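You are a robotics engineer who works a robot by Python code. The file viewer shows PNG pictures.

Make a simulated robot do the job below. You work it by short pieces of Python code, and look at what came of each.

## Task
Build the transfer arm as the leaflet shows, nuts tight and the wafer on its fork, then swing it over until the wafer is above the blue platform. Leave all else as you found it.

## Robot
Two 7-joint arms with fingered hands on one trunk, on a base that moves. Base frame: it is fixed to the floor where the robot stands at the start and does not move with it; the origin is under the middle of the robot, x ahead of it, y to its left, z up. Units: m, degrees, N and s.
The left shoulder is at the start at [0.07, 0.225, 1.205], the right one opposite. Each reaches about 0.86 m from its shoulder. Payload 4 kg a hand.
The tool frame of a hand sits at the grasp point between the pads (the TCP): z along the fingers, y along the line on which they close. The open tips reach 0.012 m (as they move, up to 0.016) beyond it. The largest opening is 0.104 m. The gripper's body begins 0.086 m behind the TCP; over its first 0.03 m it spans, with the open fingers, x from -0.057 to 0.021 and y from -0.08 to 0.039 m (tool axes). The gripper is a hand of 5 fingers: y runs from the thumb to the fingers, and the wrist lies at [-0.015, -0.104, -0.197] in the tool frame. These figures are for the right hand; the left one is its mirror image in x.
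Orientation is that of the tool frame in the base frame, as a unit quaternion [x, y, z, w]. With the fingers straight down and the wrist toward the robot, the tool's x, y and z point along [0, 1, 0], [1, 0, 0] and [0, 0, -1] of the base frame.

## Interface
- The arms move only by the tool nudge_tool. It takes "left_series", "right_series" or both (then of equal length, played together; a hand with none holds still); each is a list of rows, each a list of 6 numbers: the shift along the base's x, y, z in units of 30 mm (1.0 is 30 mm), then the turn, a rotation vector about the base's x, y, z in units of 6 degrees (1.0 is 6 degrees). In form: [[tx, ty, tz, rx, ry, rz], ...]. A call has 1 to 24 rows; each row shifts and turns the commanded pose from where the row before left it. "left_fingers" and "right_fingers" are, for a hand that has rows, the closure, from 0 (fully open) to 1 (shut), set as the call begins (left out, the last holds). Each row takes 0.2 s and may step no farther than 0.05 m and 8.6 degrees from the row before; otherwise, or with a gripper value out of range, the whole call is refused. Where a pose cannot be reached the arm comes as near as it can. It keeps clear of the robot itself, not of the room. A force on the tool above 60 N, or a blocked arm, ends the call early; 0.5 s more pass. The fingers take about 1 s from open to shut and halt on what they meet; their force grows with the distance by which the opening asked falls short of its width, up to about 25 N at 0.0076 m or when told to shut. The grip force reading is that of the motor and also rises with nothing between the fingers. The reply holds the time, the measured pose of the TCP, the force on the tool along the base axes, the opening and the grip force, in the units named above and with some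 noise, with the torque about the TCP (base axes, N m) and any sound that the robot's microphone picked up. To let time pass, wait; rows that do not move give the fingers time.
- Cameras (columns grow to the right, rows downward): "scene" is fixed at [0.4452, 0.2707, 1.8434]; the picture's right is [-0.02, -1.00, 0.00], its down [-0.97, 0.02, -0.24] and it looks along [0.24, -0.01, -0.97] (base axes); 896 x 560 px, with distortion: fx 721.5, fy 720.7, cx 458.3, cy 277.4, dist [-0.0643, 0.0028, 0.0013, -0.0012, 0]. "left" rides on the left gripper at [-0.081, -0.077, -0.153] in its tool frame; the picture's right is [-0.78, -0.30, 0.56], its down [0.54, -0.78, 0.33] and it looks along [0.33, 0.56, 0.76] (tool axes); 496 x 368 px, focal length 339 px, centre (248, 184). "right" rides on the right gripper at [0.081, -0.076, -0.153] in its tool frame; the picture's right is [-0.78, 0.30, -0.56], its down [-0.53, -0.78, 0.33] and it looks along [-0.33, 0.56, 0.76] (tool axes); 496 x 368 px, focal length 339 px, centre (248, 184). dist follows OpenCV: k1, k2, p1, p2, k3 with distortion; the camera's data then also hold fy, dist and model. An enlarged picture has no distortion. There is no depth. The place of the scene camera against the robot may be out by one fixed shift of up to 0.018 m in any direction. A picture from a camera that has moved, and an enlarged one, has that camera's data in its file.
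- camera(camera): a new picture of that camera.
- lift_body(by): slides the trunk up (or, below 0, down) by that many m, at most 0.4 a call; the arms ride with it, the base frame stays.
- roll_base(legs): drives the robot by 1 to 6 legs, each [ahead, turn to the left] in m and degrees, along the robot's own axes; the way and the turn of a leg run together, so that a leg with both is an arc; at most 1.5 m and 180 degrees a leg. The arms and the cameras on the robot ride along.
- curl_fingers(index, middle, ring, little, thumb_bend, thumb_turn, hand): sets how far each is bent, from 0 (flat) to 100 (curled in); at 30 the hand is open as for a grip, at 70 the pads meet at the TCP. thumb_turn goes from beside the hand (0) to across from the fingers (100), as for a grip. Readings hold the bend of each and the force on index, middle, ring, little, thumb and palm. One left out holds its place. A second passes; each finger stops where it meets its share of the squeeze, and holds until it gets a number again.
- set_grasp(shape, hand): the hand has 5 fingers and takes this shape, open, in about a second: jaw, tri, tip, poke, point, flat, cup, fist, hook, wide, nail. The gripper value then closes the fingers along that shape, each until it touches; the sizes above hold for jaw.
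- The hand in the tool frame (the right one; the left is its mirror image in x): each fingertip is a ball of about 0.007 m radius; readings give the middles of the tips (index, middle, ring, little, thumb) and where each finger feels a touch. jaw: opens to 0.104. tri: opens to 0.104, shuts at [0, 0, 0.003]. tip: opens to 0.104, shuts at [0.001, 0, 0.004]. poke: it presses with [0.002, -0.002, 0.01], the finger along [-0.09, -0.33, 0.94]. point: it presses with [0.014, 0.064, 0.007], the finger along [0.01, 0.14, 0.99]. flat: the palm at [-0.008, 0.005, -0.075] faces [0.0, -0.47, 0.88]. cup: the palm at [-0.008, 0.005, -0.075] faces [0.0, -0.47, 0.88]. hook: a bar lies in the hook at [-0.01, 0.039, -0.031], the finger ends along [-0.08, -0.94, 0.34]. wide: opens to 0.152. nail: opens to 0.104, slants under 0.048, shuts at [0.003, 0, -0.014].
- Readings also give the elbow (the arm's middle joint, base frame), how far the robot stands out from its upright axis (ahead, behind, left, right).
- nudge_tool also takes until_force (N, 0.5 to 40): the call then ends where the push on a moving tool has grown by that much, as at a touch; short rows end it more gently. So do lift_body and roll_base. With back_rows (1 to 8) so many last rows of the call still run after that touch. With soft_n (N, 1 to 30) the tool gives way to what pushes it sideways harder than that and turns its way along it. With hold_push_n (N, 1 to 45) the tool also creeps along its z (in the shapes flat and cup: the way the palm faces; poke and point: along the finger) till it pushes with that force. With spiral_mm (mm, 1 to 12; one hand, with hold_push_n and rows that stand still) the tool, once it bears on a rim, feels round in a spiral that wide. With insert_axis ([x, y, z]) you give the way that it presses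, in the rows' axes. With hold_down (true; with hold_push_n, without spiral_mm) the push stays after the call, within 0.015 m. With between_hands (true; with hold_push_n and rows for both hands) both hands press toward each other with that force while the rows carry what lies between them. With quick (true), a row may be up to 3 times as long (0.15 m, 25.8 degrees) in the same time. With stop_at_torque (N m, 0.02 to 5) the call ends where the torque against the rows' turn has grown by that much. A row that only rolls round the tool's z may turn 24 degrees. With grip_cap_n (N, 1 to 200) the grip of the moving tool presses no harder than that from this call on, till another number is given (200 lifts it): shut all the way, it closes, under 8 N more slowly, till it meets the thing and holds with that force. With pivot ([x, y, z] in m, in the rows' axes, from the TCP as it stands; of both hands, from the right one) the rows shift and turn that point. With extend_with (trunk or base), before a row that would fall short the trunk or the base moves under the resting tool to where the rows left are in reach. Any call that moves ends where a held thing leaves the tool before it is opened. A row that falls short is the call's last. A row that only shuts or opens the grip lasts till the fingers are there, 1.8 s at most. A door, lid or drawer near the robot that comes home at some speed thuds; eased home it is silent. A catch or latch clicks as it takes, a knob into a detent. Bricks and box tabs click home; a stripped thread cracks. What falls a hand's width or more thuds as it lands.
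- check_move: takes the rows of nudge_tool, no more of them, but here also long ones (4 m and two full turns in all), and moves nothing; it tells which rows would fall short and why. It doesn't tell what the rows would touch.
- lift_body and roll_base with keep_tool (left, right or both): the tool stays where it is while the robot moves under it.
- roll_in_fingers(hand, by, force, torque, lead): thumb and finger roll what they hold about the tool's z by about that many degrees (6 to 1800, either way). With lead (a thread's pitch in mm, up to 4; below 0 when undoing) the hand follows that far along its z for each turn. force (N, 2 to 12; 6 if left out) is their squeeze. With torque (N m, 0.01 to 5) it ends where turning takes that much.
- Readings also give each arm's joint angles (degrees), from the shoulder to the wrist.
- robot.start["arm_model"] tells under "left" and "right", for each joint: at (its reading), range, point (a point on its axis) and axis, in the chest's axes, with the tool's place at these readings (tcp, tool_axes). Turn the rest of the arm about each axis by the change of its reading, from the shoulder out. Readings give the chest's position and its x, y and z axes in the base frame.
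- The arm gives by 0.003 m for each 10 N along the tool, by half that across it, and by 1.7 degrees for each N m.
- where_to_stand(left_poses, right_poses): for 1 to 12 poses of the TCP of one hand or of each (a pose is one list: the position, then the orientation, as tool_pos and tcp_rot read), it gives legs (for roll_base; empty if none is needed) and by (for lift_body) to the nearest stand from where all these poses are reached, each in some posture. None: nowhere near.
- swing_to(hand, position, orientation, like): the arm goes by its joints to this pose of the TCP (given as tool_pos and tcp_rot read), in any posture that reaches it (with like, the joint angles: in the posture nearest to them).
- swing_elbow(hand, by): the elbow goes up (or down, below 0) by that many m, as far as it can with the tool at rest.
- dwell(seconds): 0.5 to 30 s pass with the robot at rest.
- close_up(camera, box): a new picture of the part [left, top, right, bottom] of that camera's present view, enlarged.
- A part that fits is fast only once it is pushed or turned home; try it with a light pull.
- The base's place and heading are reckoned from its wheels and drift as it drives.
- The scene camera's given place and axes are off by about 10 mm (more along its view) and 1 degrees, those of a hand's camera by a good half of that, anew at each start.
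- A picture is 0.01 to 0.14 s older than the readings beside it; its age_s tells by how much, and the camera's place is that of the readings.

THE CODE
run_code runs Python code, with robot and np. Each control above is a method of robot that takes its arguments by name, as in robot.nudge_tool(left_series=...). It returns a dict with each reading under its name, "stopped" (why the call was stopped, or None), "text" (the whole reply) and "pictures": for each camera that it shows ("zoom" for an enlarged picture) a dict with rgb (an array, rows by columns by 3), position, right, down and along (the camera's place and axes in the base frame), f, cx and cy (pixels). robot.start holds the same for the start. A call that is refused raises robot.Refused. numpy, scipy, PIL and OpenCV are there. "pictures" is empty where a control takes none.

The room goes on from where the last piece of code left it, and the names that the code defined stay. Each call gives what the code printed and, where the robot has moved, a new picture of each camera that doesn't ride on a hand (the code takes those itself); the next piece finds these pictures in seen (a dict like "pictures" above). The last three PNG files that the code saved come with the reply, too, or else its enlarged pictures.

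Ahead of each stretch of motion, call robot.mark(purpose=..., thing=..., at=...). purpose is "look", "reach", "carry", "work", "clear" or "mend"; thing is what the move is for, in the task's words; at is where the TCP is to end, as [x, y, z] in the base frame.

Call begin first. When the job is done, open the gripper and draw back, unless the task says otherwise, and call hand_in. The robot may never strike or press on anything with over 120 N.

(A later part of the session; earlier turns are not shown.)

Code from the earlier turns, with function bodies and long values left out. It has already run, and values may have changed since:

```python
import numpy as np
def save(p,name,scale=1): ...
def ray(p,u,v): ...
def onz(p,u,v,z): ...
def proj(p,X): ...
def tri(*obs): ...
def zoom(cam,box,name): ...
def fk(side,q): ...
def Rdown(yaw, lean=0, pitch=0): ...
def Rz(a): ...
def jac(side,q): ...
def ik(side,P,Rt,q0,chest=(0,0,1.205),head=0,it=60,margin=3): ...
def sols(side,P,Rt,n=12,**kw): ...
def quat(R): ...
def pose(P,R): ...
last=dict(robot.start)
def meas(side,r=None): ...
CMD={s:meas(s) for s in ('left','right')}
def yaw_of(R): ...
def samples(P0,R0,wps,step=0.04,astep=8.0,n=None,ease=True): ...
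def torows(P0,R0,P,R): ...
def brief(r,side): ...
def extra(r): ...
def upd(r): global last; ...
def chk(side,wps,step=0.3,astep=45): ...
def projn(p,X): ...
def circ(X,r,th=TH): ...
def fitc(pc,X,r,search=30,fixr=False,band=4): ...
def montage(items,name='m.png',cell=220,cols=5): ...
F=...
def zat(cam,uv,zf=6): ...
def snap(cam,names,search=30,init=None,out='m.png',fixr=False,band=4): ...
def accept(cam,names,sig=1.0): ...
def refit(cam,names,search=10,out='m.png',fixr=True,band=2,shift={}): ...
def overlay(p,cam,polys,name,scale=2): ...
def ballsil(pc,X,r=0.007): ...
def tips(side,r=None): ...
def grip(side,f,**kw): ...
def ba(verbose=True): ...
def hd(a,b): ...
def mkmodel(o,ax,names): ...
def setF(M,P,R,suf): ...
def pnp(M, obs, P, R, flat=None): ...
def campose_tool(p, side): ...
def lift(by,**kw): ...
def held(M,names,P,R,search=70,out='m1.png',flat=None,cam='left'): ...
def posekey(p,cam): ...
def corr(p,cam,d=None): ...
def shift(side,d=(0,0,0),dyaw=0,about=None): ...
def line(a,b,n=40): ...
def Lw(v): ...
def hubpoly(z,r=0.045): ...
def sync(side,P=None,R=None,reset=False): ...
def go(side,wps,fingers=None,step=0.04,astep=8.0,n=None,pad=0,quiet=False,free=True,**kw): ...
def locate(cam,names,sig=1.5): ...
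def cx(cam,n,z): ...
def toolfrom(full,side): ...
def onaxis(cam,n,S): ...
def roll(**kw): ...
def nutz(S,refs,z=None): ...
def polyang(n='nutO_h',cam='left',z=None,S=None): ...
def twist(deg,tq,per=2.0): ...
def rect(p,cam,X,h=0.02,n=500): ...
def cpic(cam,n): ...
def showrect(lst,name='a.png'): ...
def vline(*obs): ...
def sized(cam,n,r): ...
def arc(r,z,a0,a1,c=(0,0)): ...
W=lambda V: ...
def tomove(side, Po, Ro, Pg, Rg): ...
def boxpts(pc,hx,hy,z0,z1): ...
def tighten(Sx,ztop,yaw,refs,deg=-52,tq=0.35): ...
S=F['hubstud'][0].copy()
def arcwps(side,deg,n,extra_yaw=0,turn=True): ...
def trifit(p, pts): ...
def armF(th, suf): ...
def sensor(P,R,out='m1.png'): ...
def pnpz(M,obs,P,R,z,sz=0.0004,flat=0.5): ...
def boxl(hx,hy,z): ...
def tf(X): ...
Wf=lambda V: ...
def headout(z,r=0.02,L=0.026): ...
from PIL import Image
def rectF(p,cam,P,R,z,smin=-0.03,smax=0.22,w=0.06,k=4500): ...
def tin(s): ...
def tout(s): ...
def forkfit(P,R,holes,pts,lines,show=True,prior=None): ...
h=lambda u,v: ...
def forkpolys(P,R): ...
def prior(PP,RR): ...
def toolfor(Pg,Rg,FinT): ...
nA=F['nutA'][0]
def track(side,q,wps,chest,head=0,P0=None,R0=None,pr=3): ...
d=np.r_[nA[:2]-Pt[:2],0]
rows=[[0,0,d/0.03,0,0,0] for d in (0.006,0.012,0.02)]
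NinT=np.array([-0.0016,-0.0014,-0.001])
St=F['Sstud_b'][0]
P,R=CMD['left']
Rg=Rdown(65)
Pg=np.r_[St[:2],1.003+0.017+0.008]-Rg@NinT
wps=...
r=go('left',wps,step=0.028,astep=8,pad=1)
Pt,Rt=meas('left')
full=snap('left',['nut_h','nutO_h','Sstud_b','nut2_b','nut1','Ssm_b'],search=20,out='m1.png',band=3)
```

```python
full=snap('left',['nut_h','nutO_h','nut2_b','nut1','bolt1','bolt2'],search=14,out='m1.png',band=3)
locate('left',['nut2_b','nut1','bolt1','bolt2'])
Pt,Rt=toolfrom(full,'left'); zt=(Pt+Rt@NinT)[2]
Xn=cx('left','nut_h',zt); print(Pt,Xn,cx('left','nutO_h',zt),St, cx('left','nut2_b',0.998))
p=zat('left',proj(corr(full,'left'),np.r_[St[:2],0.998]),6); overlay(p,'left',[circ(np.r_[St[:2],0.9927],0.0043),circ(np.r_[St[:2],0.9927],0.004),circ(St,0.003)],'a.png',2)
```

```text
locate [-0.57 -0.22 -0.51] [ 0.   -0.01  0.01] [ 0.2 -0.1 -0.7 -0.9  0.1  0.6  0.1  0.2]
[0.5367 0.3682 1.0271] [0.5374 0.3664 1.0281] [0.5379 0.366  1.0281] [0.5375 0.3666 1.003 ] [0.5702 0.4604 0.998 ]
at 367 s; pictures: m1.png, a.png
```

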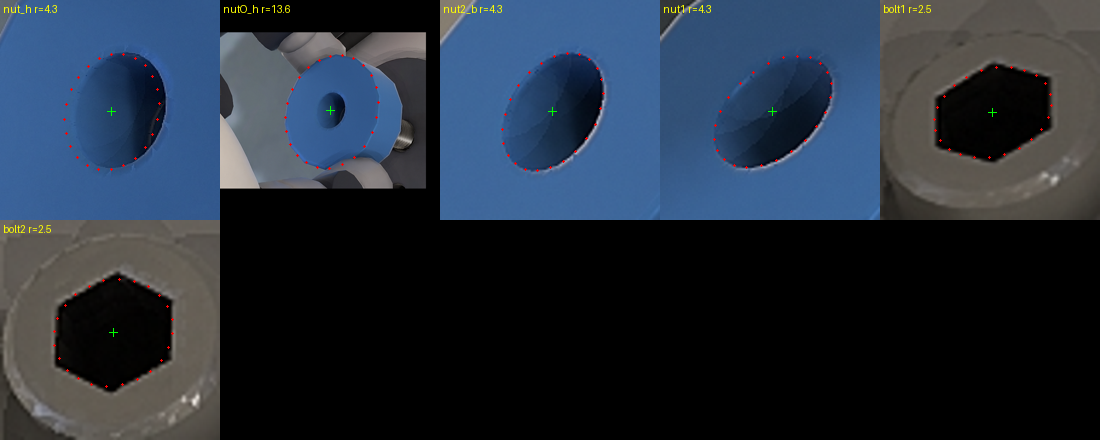

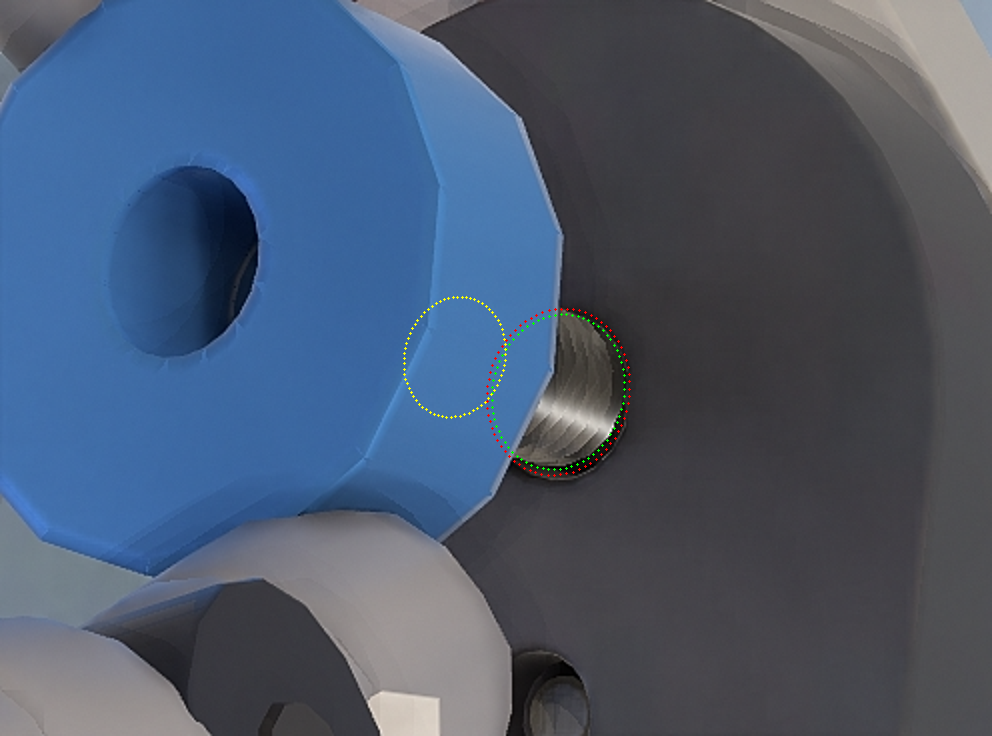

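```python
P,R=CMD['left']; d=np.array([-0.0004,0.0005,0])
r=go('left',[(P+d+[0,0,-0.004],R),(P+d+[0,0,-0.018],R)],step=0.003,until_force=2.5,free=False)
nutz(St,['nut2_b','nut1','bolt1','bolt2'])
```

```text
t=368.6 stop=stopped in row 7 (left hand): the force on the tool changed by as much as was asked; the commanded pose now lies on the row's line, as far along as the tool got left P=[0.5359 0.3685 1.0152] yaw=64.8 tilt=0.4 F=[0.3, -1.1, 0.7] M=[-0.01, 0.02, 0.01] gap=0.023 gf=9.9 ff=[9.3, 0.1, 0.0, 0.0, 9.2, 0.0]
   q=[82.2, 56.0, -102.4, 102.6, 47.9, -89.6, 118.5] elbow=[0.2707, 0.4887, 1.3094] chest=[0.0009, -0.0005, 1.3379]
   touch [[-0.0013, 0.0127, 0.0048], None, None, None, [-0.0012, -0.0147, 0.003]]
locate [-0.82 -0.36  0.45] [ 0.   -0.03  0.01] [ 0.9  0.1 -0.6 -1.2 -0.2  0.7 -0.2  0.1]
nut top (np.float64(1.0146559704171596), np.float64(0.030600523008376772)) (np.float64(1.0145950829172512), np.float64(0.0839702300857557)) tool [0.5365 0.3686 1.0138]
at 369 s; pictures: scene, m1.png, b.png
```

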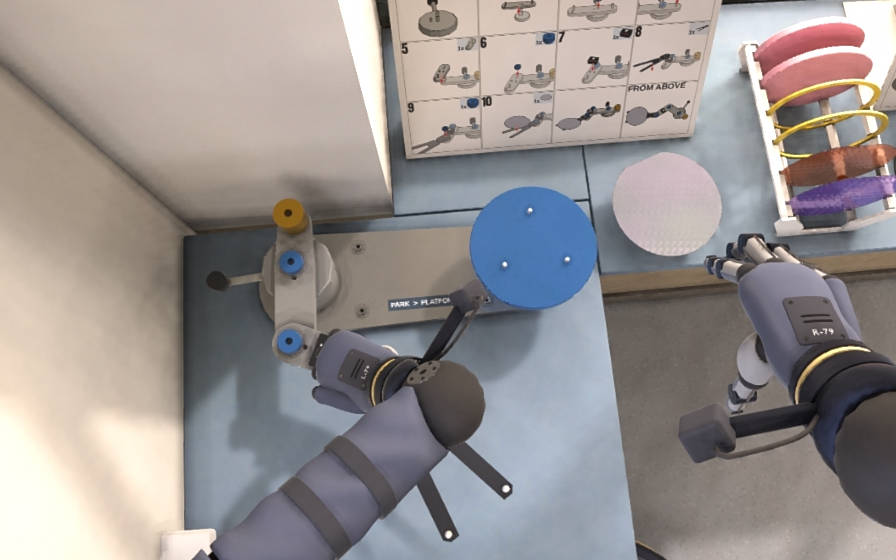

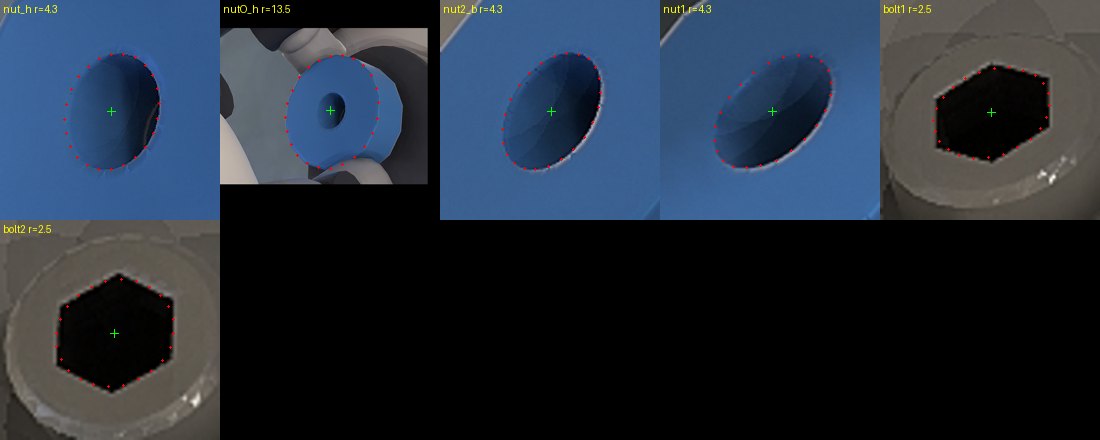

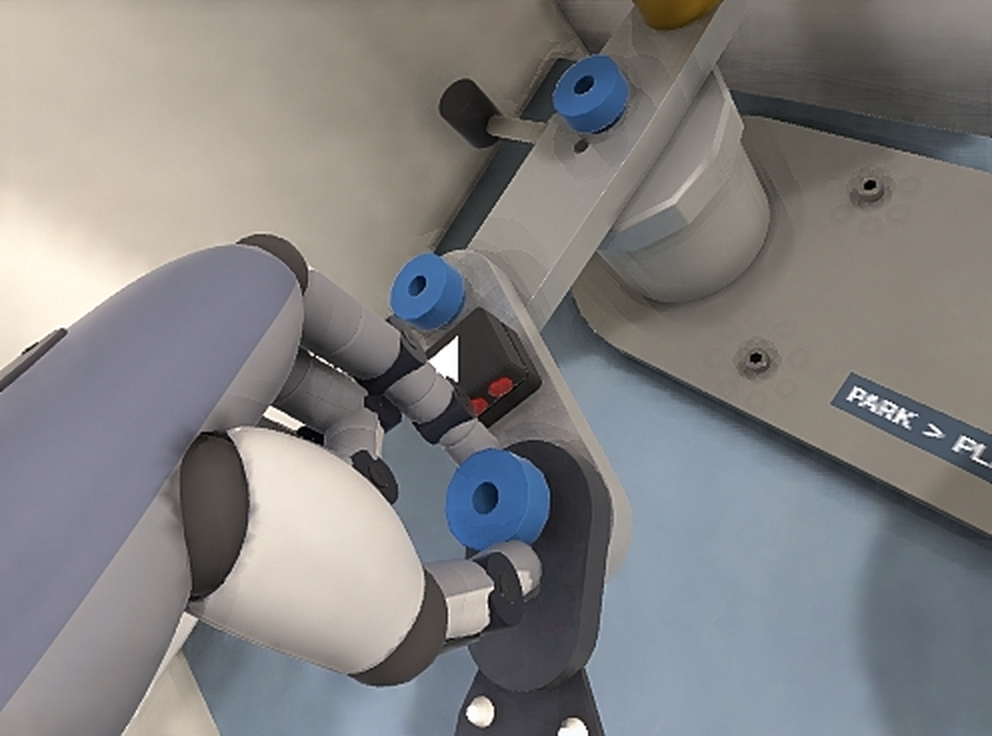

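```python
robot.mark(purpose='work',thing='nut',at=[0.5365,0.3686,1.009])
r=roll(by=1100,lead=1.0,torque=0.08,force=6)
print(r['text'][:600])
nutz(St,['nut2_b','nut1','bolt1','bolt2'])
```

```text
t=412.4 stop=None left P=[0.537  0.3697 1.0115] yaw=64.8 tilt=0.4 F=[0.2, -0.5, -0.1] M=[-0.01, -0.01, 0.0] gap=0.0331 gf=0.1 ff=[0.1, 0.0, 0.0, 0.1, 0.0, 0.0]
   q=[81.9, 55.9, -102.4, 102.3, 47.8, -89.3, 118.6] elbow=[0.2668, 0.487, 1.3062] chest=[0.0011, -0.0002, 1.3379]
   [('fingers rolled', 1105.0), ('strokes', 22)]
time_s: 412.4
left_tool_pos: [0.537, 0.3697, 1.0115]
left_tcp_rot: [0.218, 0.976, -0.001, -0.003]
left_contact_force: [0.2, -0.5, -0.1]
left_moment: [-0.01, -0.01, 0.0]
left_finger_gap: 0.0331
left_grasp_force: 0.1
left_shape: tip
left_bend: [59.0, 96.0, 97.0, 98.0, 58.0, 100.0]
left_finger forces: [0.1, 0.0, 0.0, 0.1, 0.0, 0.0]
left_fingertips: [[-0.0066, 0.0209, 0.0038], [0.0075, -0.0026, -0.0509], [0.0245, -0.0054, -0.0578], [0.0373, -0.0065, -0.0648], [0.006, -0.0241, 0.0027]]
left_joint angles: [81.9, 55.9, -102.4, 102.3, 47.8, -89.3, 118.6]
left_elbow: [0.2668, 0.487, 1.3062]
right_tool_
locate [-0.86 -0.   -0.65] [-0.02 -0.01  0.05] [-11.7 -15.8   0.2   0.6  -0.    0.7   1.2  -0. ]
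nut top (np.float64(1.0117304945543768), np.float64(0.9314714552804135)) (np.float64(1.012225841064975), np.float64(1.9313994180523193)) tool [0.5367 0.3691 1.0119]
at 412 s; pictures: scene, m1.png, b.png
```

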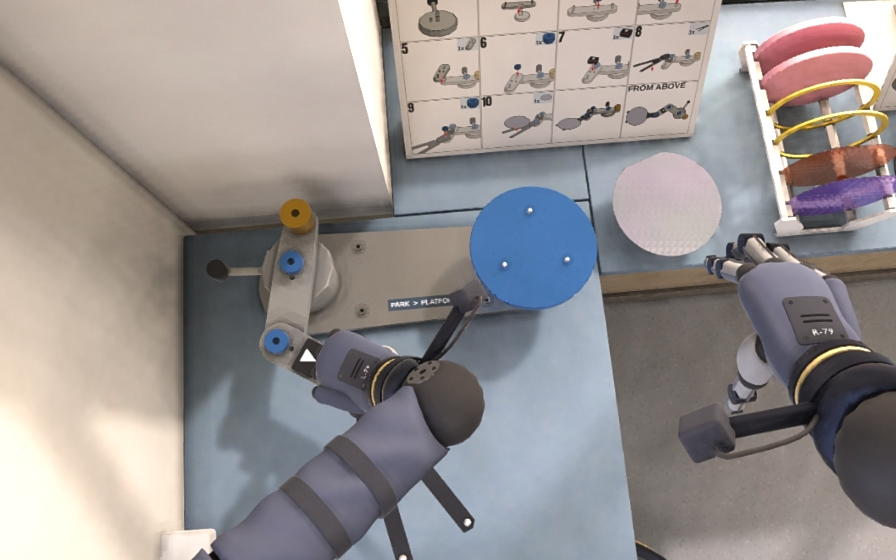

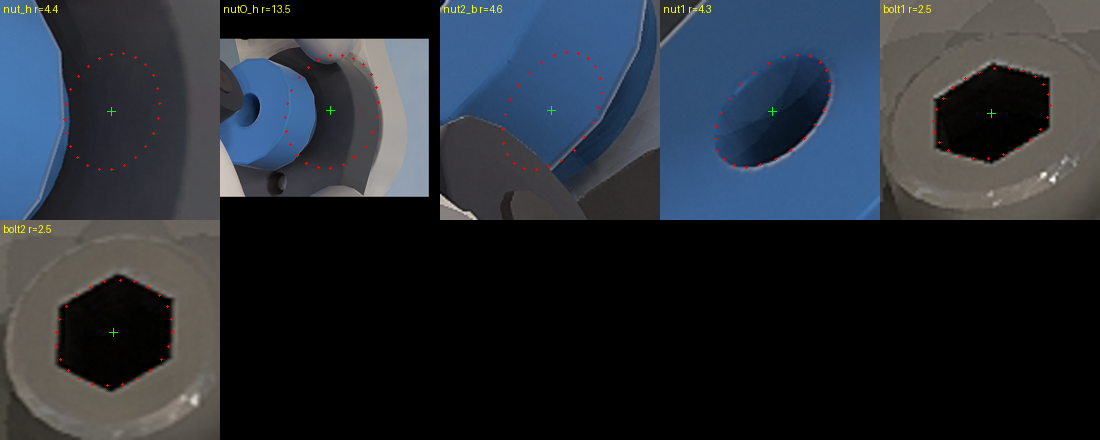

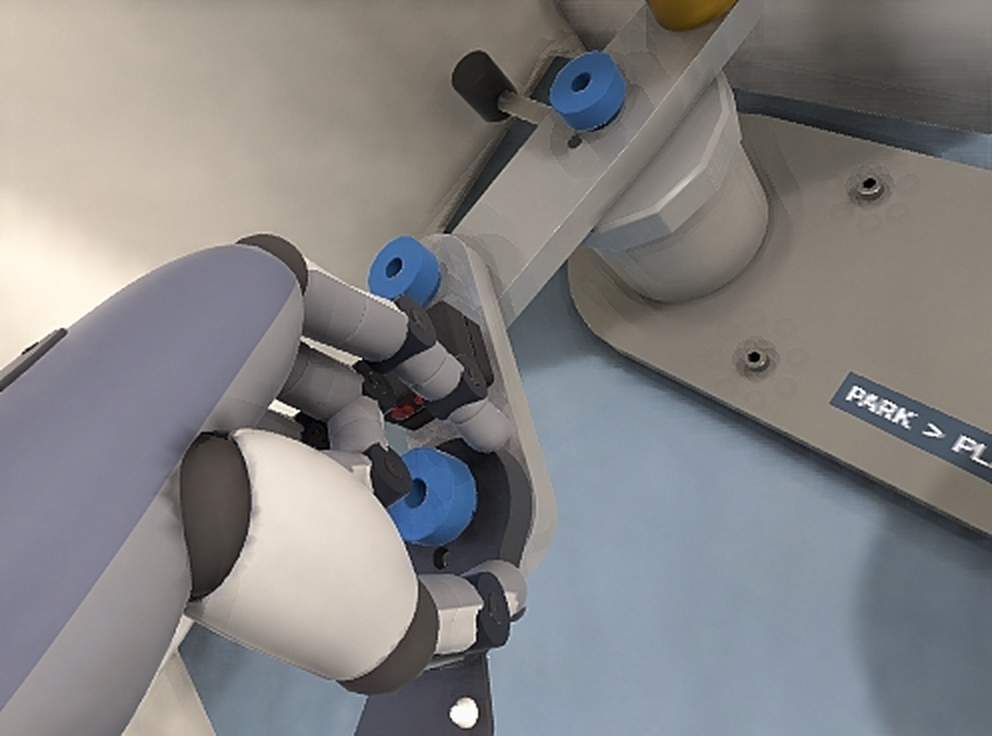

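```python
print({n:F[n][0] for n in F if n.endswith('_b')})
def rotS(X,th): 
    C=np.array([S[0],S[1],0]); return C+Rz(th)@(np.array(X)-C)
def armC(th,suf='_c'):
    for n in ['nut2','Sstud','Spin','Ssm','knob','cw1']:
        F[n+suf]=[rotS(F[n+'_b'][0],th),F[n+'_b'][1]]
armC(-8.5)
fs=snap('scene',['nut2_c','knob_c','cw1_c','nut1'],search=14,out='m2.png',band=3)
ang=lambda X:np.degrees(np.arctan2(X[1]-S[1],X[0]-S[0]))
for n in ['nut2','knob','cw1']:
    X=cx('scene',n+'_c',F[n+'_b'][0][2]); print(n,X,(ang(X)-ang(F[n+'_b'][0])+180)%360-180)
```

```text
{'Lstud_b': array([0.5703, 0.4607, 0.9909]), 'Sstud_b': array([0.5375, 0.3666, 1.003 ]), 'Spin_b': array([0.5251, 0.3578, 0.9899]), 'Sp1_b': array([0.5462, 0.4209, 0.9868]), 'Sp2_b': array([0.565 , 0.4142, 0.9868]), 'Ssm_b': array([0.5651, 0.4462, 0.9808]), 'cw1_b': array([0.7274, 0.4673, 0.9965]), 'knob_b': array([0.6553, 0.5637, 0.9618]), 'nut2_b': array([0.5703, 0.4603, 0.998 ])}
nut2 [0.5706 0.4758 0.998 ] -8.911689848596552
knob [0.6695 0.5643 0.9618] -8.195742879924865
cw1 [0.7272 0.4586 0.9965] -8.726700797082515
at 412 s; pictures: m2.png
```

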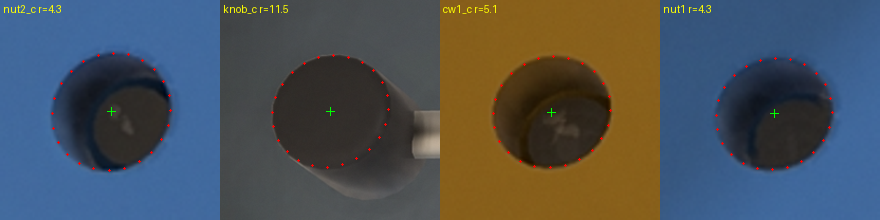

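```python
armC(-8.8); St=F['Sstud_c'][0]; print(St)
full=snap('left',['nut2_c','nut1','bolt1','bolt2'],search=14,out='m1.png',band=3)
locate('left',['nut2_c','nut1','bolt1','bolt2'])
p=zat('left',proj(corr(full,'left'),np.r_[St[:2],1.005]),6)
overlay(p,'left',[circ(np.r_[St[:2],1.0146],0.0136),circ(np.r_[St[:2],1.0146],0.0043),circ(np.r_[St[:2],1.0096],0.0136),circ(np.r_[St[:2],1.0096],0.0043),circ(np.r_[St[:2],0.9927],0.022)],'a.png',2)
print(meas('left')[0])
```

```text
[0.524 0.388 1.003]
locate [-0.48  0.15 -0.09] [-0.01 -0.01 -0.02] [ 0.5  0.4 -0.8 -1.  -0.3  0.3  0.4  0.1]
[0.537  0.3697 1.0115]
at 412 s; pictures: m1.png, a.png
```

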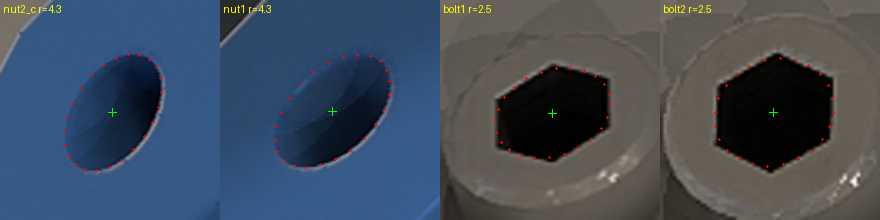

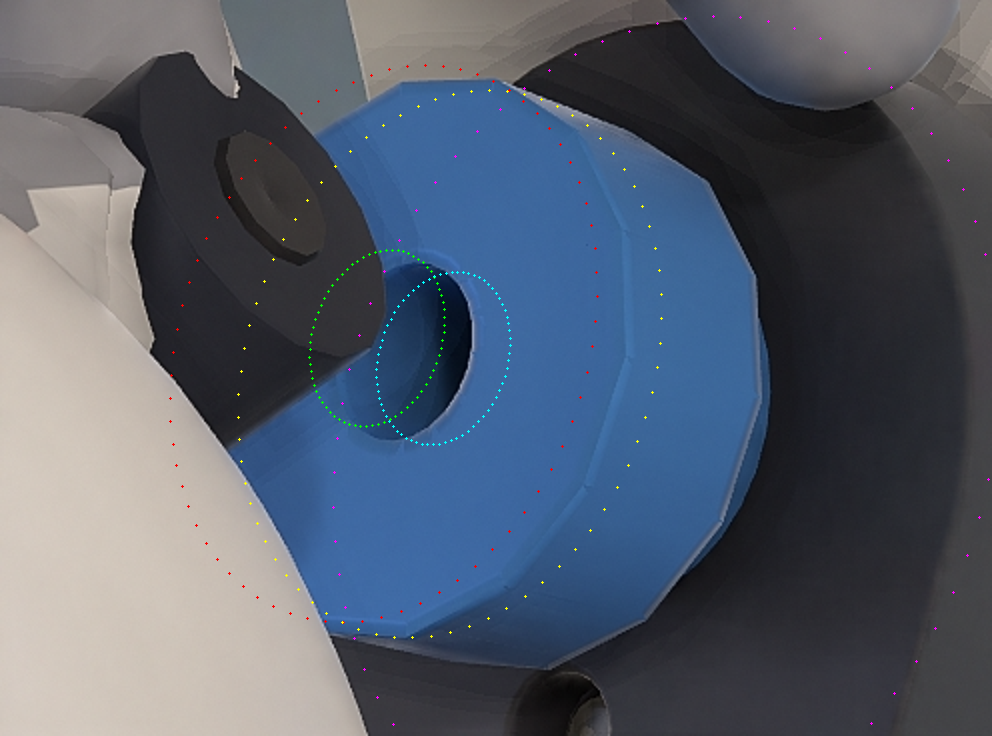

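```python
robot.mark(purpose='mend',thing='nut',at=[0.524,0.388,1.010])
P,R=CMD['left']; Rg=Rdown(113); Pg=np.r_[St[:2],1.031]-Rg@np.array([0,-0.0015,0])
wps=[(P+[0,0,0.019],Rdown(68)),((P+Pg)/2+[0,0,0.014],Rdown(92)),(Pg,Rg)]
chk('left',wps+[(Pg-[0,0,0.024],Rg)])
r=go('left',wps,fingers=0.6,step=0.02,astep=8,pad=1)
F['nut_h'][0]=np.r_[St[:2],1.0123]; F['nutO_h'][0]=F['nut_h'][0].copy()
full=snap('left',['nut_h','nutO_h','nut2_c','nut1','bolt1','bolt2'],search=14,out='m1.png',band=3); save(full,'b.png',2)
```

```text
4 rows: every row is in reach
left fingertips at the last pose, as now bent (base frame): [[0.519, 0.41, 1.003], [0.517, 0.383, 1.058], [0.502, 0.373, 1.065], [0.491, 0.367, 1.072], [0.527, 0.364, 1.004]]
t=414.4 stop=None left P=[0.5219 0.3872 1.0308] yaw=113.2 tilt=0.3 F=[0.1, -1.3, 0.8] M=[0.0, -0.03, 0.02] gap=0.0418 gf=0.0 ff=[0.0, 0.0, 0.1, 0.1, 0.1, 0.1]
   q=[78.9, 48.2, -93.1, 85.7, 65.3, -110.9, 150.2] elbow=[0.2972, 0.4592, 1.2955] chest=[0.0005, 0.0009, 1.3405]
at 414 s; pictures: scene, m1.png, b.png
```

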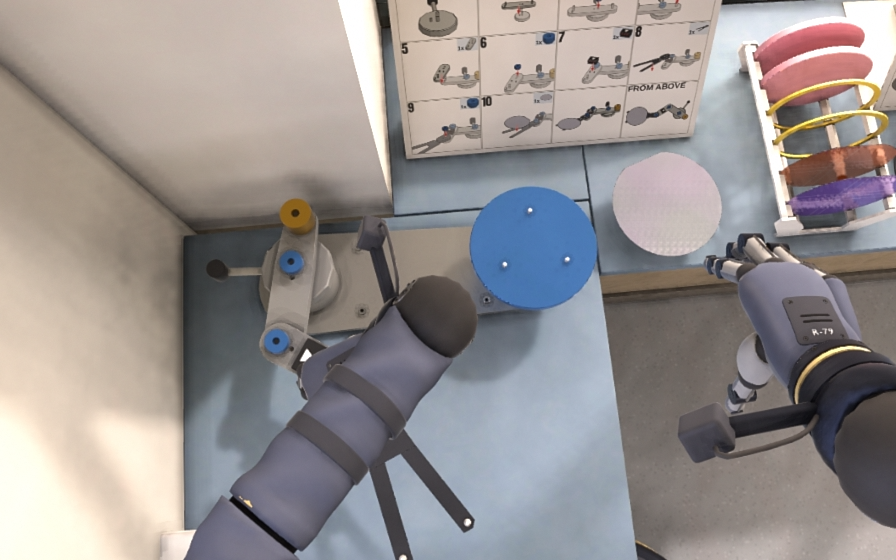

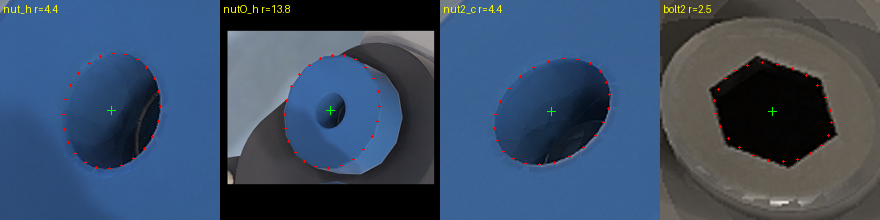

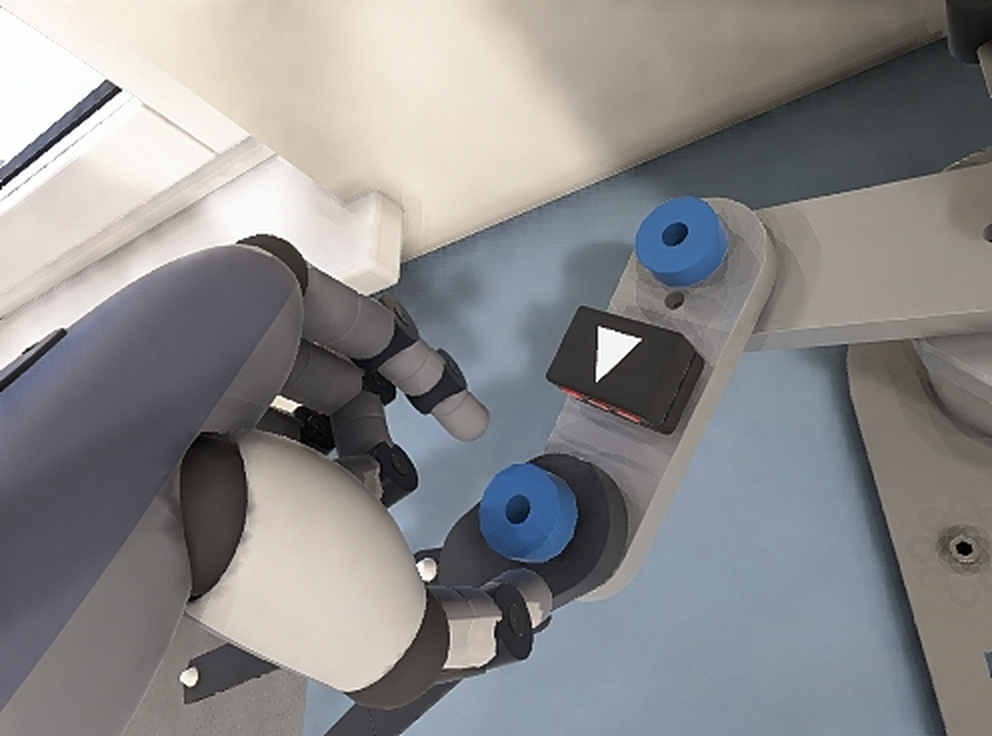

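```python
locate('left',['nut2_c','bolt2'])
print(onaxis('left','nut_h',St),onaxis('left','nutO_h',St))
Pt,Rt=toolfrom(full,'left'); print(Pt,CMD['left'][0],Rt.T@(np.r_[St[:2],Pt[2]]-Pt))
```

```text
locate [0.07 0.04 0.93] [ 0.   -0.01 -0.  ] [ 0.2  0.2 -0.2 -0.2]
(np.float64(1.012562126991467), np.float64(0.26671034045893616)) (np.float64(1.012623714346315), np.float64(0.26636187033914666))
[0.5231 0.3879 1.0301] [0.5219 0.3872 1.0308] [-0.0009 -0.0003 -0.    ]
at 414 s; pictures: none, as the robot has not moved
```

```python
P,R=CMD['left']; tgt=np.r_[St[:2],1.0108]-Rt@np.array([0,-0.0012,0]); d=tgt-Pt
r=go('left',[(P+d*[1,1,0.4],R),(P+d,R)],step=0.007,until_force=3,free=False)
robot.mark(purpose='work',thing='nut',at=[float(tgt[0]),float(tgt[1]),1.008])
r=roll(by=700,lead=1.25,torque=0.08,force=6)
print([l for l in r['text'].split('\n') if not l.startswith(('left_','right_'))])
nutz(St,['nut2_c','bolt2'],z=1.01)
```

```text
t=415.8 stop=None left P=[0.5231 0.3889 1.0112] yaw=113.1 tilt=0.2 F=[0.0, 0.1, 0.3] M=[0.01, 0.04, 0.02] gap=0.0418 gf=0.0 ff=[0.0, 0.0, 0.0, 0.0, 0.0, 0.0]
   q=[76.9, 47.6, -93.4, 84.2, 64.1, -108.8, 150.0] elbow=[0.3013, 0.4559, 1.2862] chest=[0.0004, 0.0009, 1.3405]
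t=450.7 stop=the twist at the wrist rose to the torque asked for left P=[0.5228 0.39   1.0091] yaw=113.0 tilt=0.2 F=[-0.6, 2.0, 0.0] M=[0.03, -0.01, 0.01] gap=0.0301 gf=0.0 ff=[0.8, 0.1, 0.0, 0.1, 0.0, 0.0]
   q=[76.7, 47.5, -93.5, 83.9, 64.0, -108.6, 150.0] elbow=[0.3016, 0.4555, 1.2832] chest=[0.0001, 0.0014, 1.341]
   [('left_mean force', [0.07, 0.26, 0.02]), ('right_mean force', [-0.18, -0.19, -0.18]), ('fingers rolled', 608.0), ('strokes', 16)]
['time_s: 450.7', 'trunk travel left (down, up): [-0.833, 0.107]', 'robot x, y, heading: [0.0005, -0.0029, 0.1]', 'stands out: [0.61, 0.27, 0.524, 0.325]', 'chest position: [0.0001, 0.0014, 1.341]', 'chest axes: [[1.0, 0.0003, -0.0002], [-0.0003, 1.0, -0.0006], [0.0002, 0.0006, 1.0]]', 'fingers rolled: 608.0', 'strokes: 16', 'stopped: the twist at the wrist rose to the torque asked for']
locate [1.26 0.51 1.94] [-0.01  0.02 -0.29] [-0.4  3.7  0.8 -7.9]
nut top (np.float64(1.0122898291904383), np.float64(1.2479303228044851)) (np.float64(1.0042771434159845), np.float64(2.534392514390918)) tool [0.5234 0.3891 1.0064]
at 451 s; pictures: scene, m1.png, b.png
```

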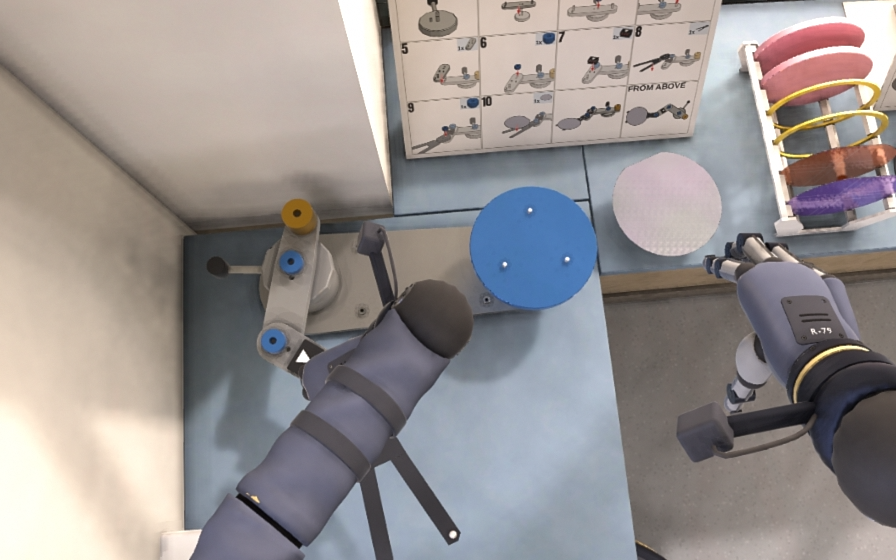

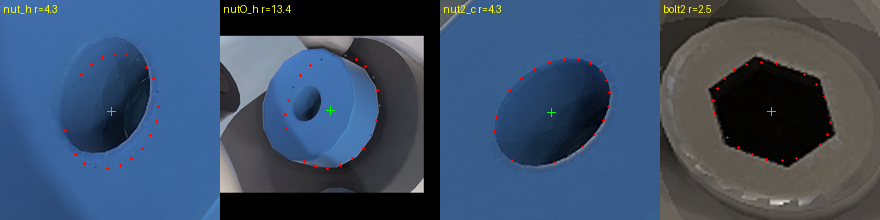

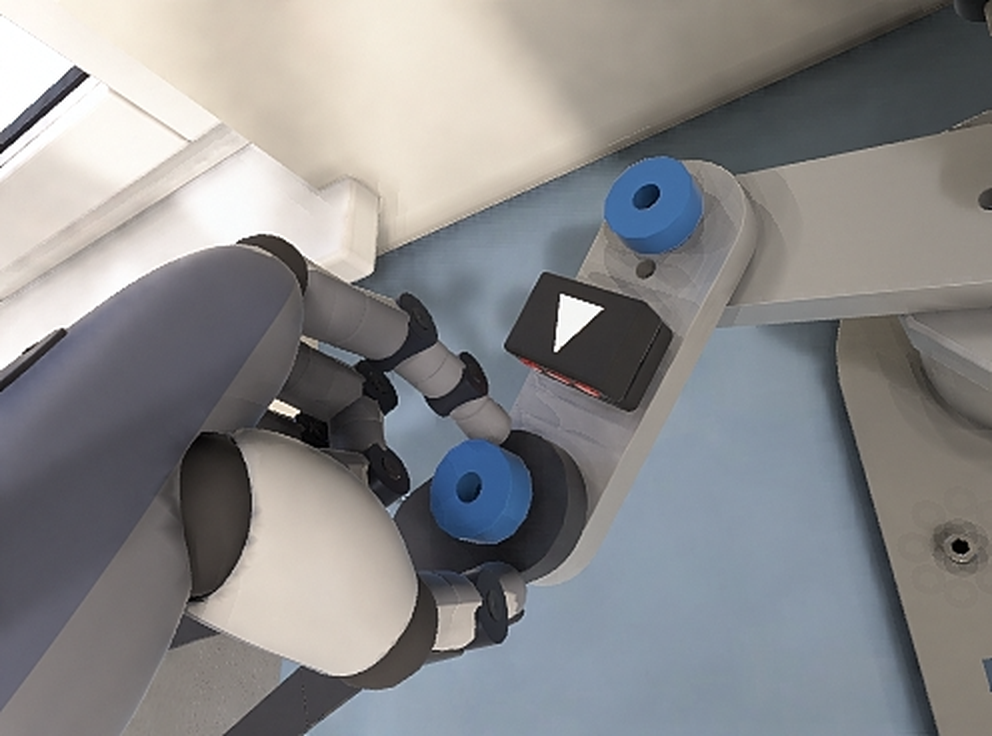

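```python
def hubang(th0):
    armC(th0); snap('scene',['nut2_c','cw1_c','nut1'],search=14,out='m2.png',band=3)
    X=cx('scene','nut2_c',0.998); Y=cx('scene','cw1_c',0.9965)
    d0=F['nut2_b'][0]-F['cw1_b'][0]; d=X-Y
    th=(np.degrees(np.arctan2(d[1],d[0])-np.arctan2(d0[1],d0[0]))+180)%360-180
    print('hub',th,'from park',34.7+th,[(ang(Q)-ang(F[n][0])+180)%360-180 for Q,n in((X,'nut2_b'),(Y,'cw1_b'))]); armC(th); return th
th=hubang(-10.7); St=F['Sstud_c'][0]; print(St)
nutz(St,['nut2_c','bolt2'],z=1.0098)
```

```text
hub -10.982612102388885 from park 23.71738789761112 [np.float64(-11.04953855235965), np.float64(-10.86717083919325)]
[0.5211 0.3936 1.003 ]
locate [ 0.89 -1.89  0.42] [ 0.02 -0.    0.01] [ 0.5 -0.1 -0.3 -0.1]
nut top (np.float64(1.0103561458952197), np.float64(0.2487913422733219)) (np.float64(1.0103559471475512), np.float64(0.24223841961207393)) tool [0.5241 0.3908 1.0087]
at 451 s; pictures: m2.png, m1.png, b.png
```

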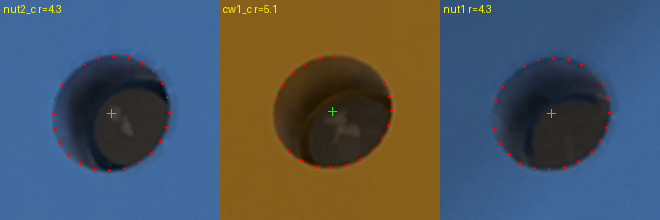

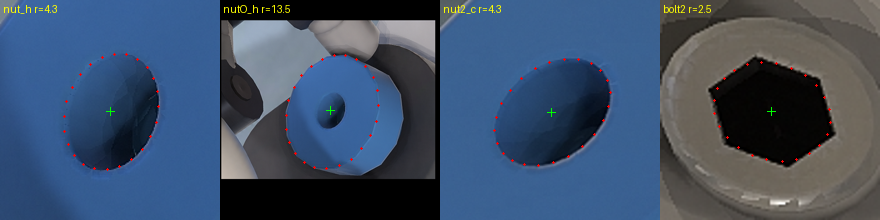

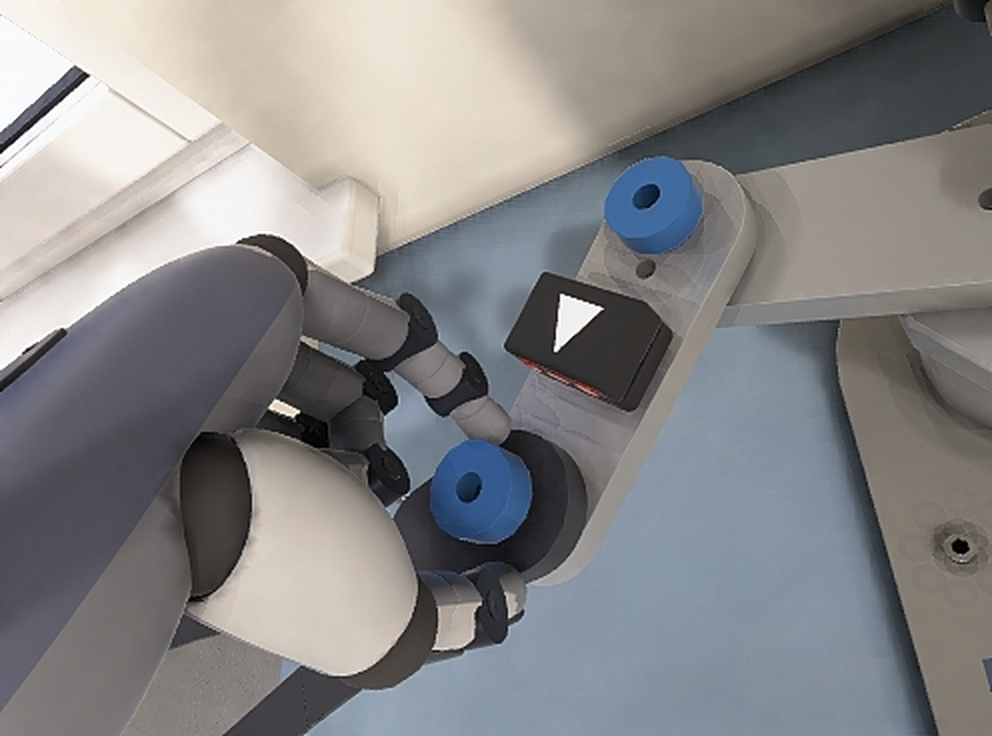

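```python
Pt,Rt=toolfrom(full,'left'); P,R=CMD['left']; off=P-Pt
robot.mark(purpose='reach',thing='nut',at=[float(St[0]),float(St[1]),1.008])
tg=np.r_[St[:2],1.0083]-Rt@np.array([0,-0.0015,0])
r=go('left',[(P+(tg-Pt)*[1,1,0]+[0,0,0.008],R),(tg+off+[0,0,0.026],Rdown(113))],fingers=0.6,step=0.012,quiet=True)
r=upd(robot.set_grasp(shape='tri',hand='left')); brief(r,'left')
r=go('left',[(tg+off+[0,0,0.02],Rdown(113))],fingers=0.57,step=0.002,pad=1,grip_cap_n=200)
F['nut_h'][0]=np.r_[St[:2],1.0103]; F['nutO_h'][0]=F['nut_h'][0].copy()
full=snap('left',['nut_h','nutO_h','nut2_c','bolt2'],search=14,out='m1.png',band=3); save(full,'b.png',2)
locate('left',['nut2_c','bolt2','nut_h']); Pt,Rt=toolfrom(full,'left'); print(Pt,tg,r['left_fingertips'])
o=track('left',np.array(last['left_joint angles']),[(rotS(tg,-23.7),Rdown(89)),(rotS(tg,-23.7),Rdown(25))],(0,0,1.34),pr=3)
```

```text
t=452.7 stop=None left P=[0.5203 0.3963 1.0135] yaw=113.0 tilt=0.1 F=[0.9, 0.2, -0.3] M=[0.02, 0.03, 0.0] gap=0.0956 gf=0.0 ff=[0.0, 0.0, 0.1, 0.0, 0.0, 0.0]
   q=[78.8, 48.8, -95.5, 85.1, 65.3, -108.1, 150.0] elbow=[0.2976, 0.4592, 1.2926] chest=[0.0001, -0.0002, 1.3377]
t=455.5 stop=None left P=[0.5209 0.3984 1.0066] yaw=113.0 tilt=0.3 F=[0.1, 0.1, -0.5] M=[-0.02, 0.01, -0.01] gap=0.0433 gf=0.0 ff=[0.1, 0.0, 0.1, 0.0, 0.0, 0.1]
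   q=[78.1, 48.7, -95.4, 84.5, 65.2, -107.1, 149.7] elbow=[0.2993, 0.4617, 1.2844] chest=[0.0001, -0.0002, 1.3377]
locate [-0.37 -0.38  0.19] [-0.01  0.    0.02] [-0.4 -0.   0.   0.7  0.3 -0.6]
[0.521  0.397  1.0062] [0.5206 0.395  1.0083] [[-0.0096, 0.0287, 0.0043], [0.0089, 0.0285, 0.0041], [0.0242, -0.0072, -0.0542], [0.037, -0.0075, -0.0616], [-0.0005, -0.0295, 0.0028]]
0 [0.518 0.408 1.007] q [  78.   51.  -96.   86.   63. -105.  147.] e 0.0000 elbow [0.29  0.467 1.292] wrist [0.54  0.305 1.205]
3 [0.506 0.459 1.008] q [  80.   61. -100.   94.   55.  -95.  131.] e 0.0000 elbow [0.242 0.505 1.305] wrist [0.495 0.354 1.206]
6 [0.505 0.461 1.008] q [  80.   67. -102.  101.   48.  -86.  118.] e 0.0000 elbow [0.216 0.52  1.311] wrist [0.463 0.364 1.206]
9 [0.505 0.461 1.008] q [  81.   72. -103.  105.   43.  -75.  105.] e 0.0000 elbow [0.188 0.532 1.317] wrist [0.436 0.381 1.206]
12 [0.505 0.461 1.008] q [  81.   77. -105.  107.   41.  -62.   89.] e 0.0000 elbow [0.161 0.542 1.321] wrist [0.415 0.406 1.206]
15 [0.505 0.461 1.008] q [  82.   80. -105.  107.   43.  -51.   73.] e 0.0000 elbow [0.142 0.547 1.324] wrist [0.404 0.43  1.206]
at 456 s; pictures: scene, m1.png, b.png
```

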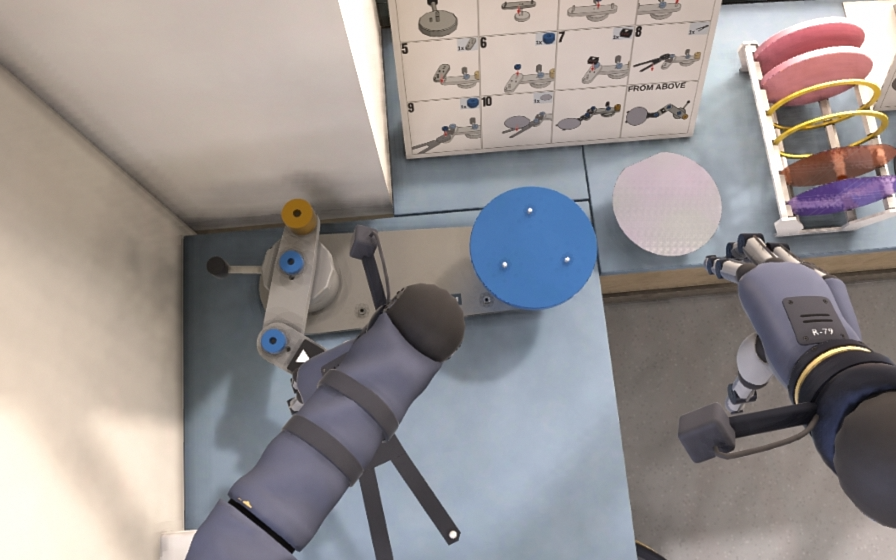

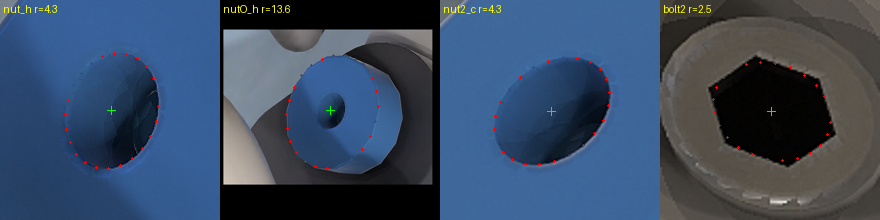

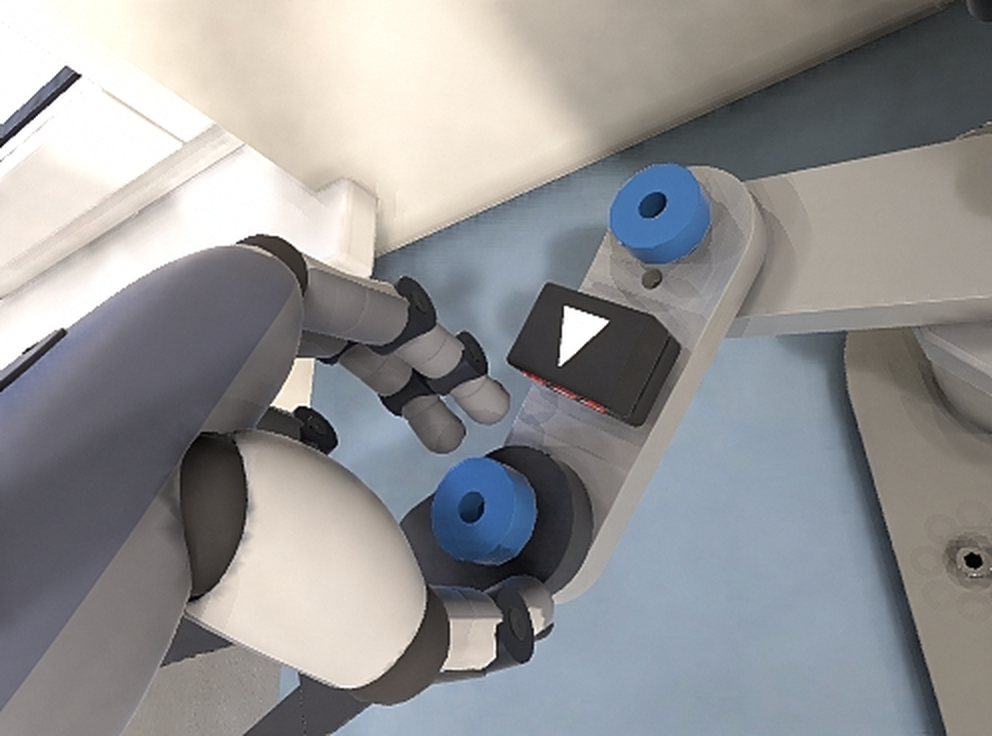

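```python
P,R=CMD['left']; d=tg-Pt+[0,0,-0.0003]; print(d)
robot.mark(purpose='work',thing='nut',at=[float(tg[0]),float(tg[1]),1.008])
r=go('left',[(P+d,R)],step=0.002,quiet=True)
r=upd(robot.nudge_tool(left_series=[[0.]*6]*4,left_fingers=1.0,grip_cap_n=200)); brief(r,'left'); print(r['left_fingertips'],r.get('left_touch'))
p0=zat('left',proj(corr(robot.camera(camera='left')['pictures']['left'],'left'),np.r_[St[:2],1.01]),5)
r=twist(-48,0.35)
p1=zat('left',proj(corr(robot.camera(camera='left')['pictures']['left'],'left'),np.r_[St[:2],1.01]),5)
Image.fromarray(np.hstack([p0['rgb'],p1['rgb']])).save('a.png')
```

```text
[-0.0005 -0.0021  0.0018]
t=458.7 stop=None left P=[0.5208 0.3955 1.0105] yaw=113.0 tilt=0.3 F=[1.9, 0.5, 0.2] M=[0.06, -0.01, -0.04] gap=0.0158 gf=25.2 ff=[15.2, 11.9, 0.0, 0.0, 24.7, 0.1]
   q=[78.2, 48.6, -95.3, 84.8, 65.3, -107.6, 150.0] elbow=[0.2985, 0.4601, 1.2891] chest=[0.0014, 0.001, 1.3378]
[[-0.0087, 0.0152, 0.0042], [0.0096, 0.0159, 0.0037], [0.0252, -0.0043, -0.065], [0.0371, -0.0061, -0.0703], [0.0, -0.0176, 0.0028]] [[-0.0065, 0.0129, 0.0056], [0.007, 0.0125, 0.0034], None, None, [0.0017, -0.0137, 0.0032]]
t=465.1 stop=None left P=[0.5176 0.3966 1.0087] yaw=65.5 tilt=0.3 F=[0.4, 2.4, -1.2] M=[0.04, 0.01, 0.28] gap=0.0149 gf=25.3 ff=[13.6, 13.6, 0.0, 0.1, 22.8, 0.0]
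   q=[80.4, 61.1, -101.4, 104.9, 46.1, -88.0, 117.4] elbow=[0.2424, 0.5029, 1.3038] chest=[0.0003, 0.0001, 1.3377]
  turned -47.44282388720738 [[-0.0062, 0.0117, 0.0053], [0.0084, 0.0123, 0.0038], None, None, [0.0014, -0.0131, 0.0031]]
at 465 s; pictures: scene, a.png
```

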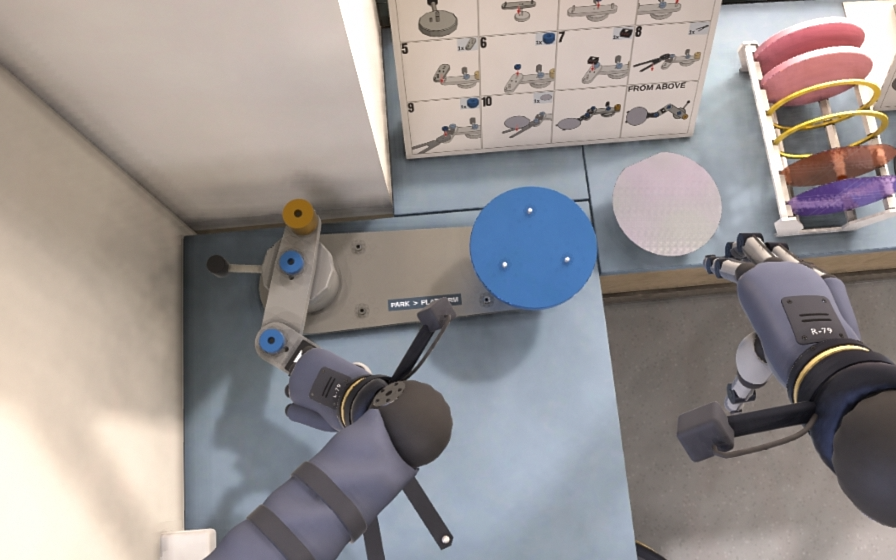

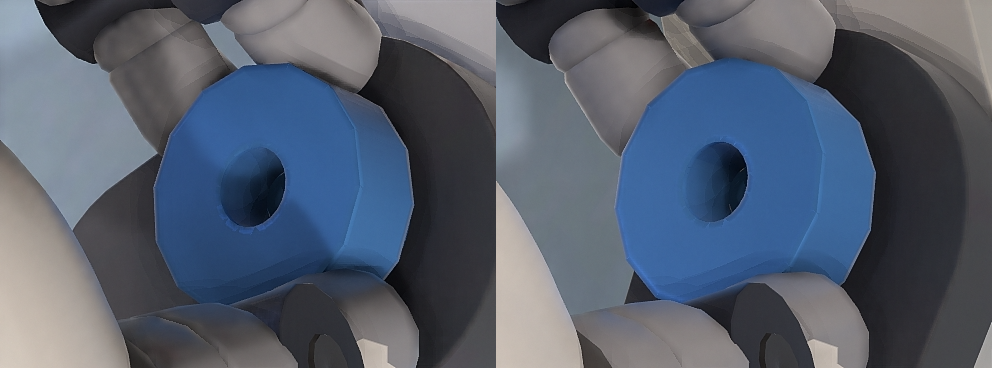

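```python
r=twist(-14,0.10,per=1.4)
p2=zat('left',proj(corr(robot.camera(camera='left')['pictures']['left'],'left'),np.r_[St[:2],1.01]),5)
Image.fromarray(np.hstack([p1['rgb'],p2['rgb']])).save('a.png'); print(r['left_fingertips'])
```

```text
t=467.8 stop=None left P=[0.5204 0.3955 1.0096] yaw=51.8 tilt=0.3 F=[-0.6, 1.3, -2.0] M=[0.0, 0.0, 0.32] gap=0.0148 gf=24.1 ff=[12.8, 13.8, 0.0, 0.0, 24.1, 0.0]
   q=[80.3, 65.1, -102.0, 108.1, 42.1, -79.7, 106.5] elbow=[0.2216, 0.5152, 1.3055] chest=[-0.0, 0.0001, 1.3377]
  turned -13.688620850470429 [[-0.0059, 0.0117, 0.0055], [0.0075, 0.012, 0.0042], None, None, [0.0013, -0.0138, 0.0032]]
[[-0.0085, 0.015, 0.005], [0.0098, 0.0146, 0.0037], [0.0249, -0.0038, -0.0661], [0.0373, -0.006, -0.0711], [0.0011, -0.0196, 0.0024]]
at 468 s; pictures: scene, a.png
```

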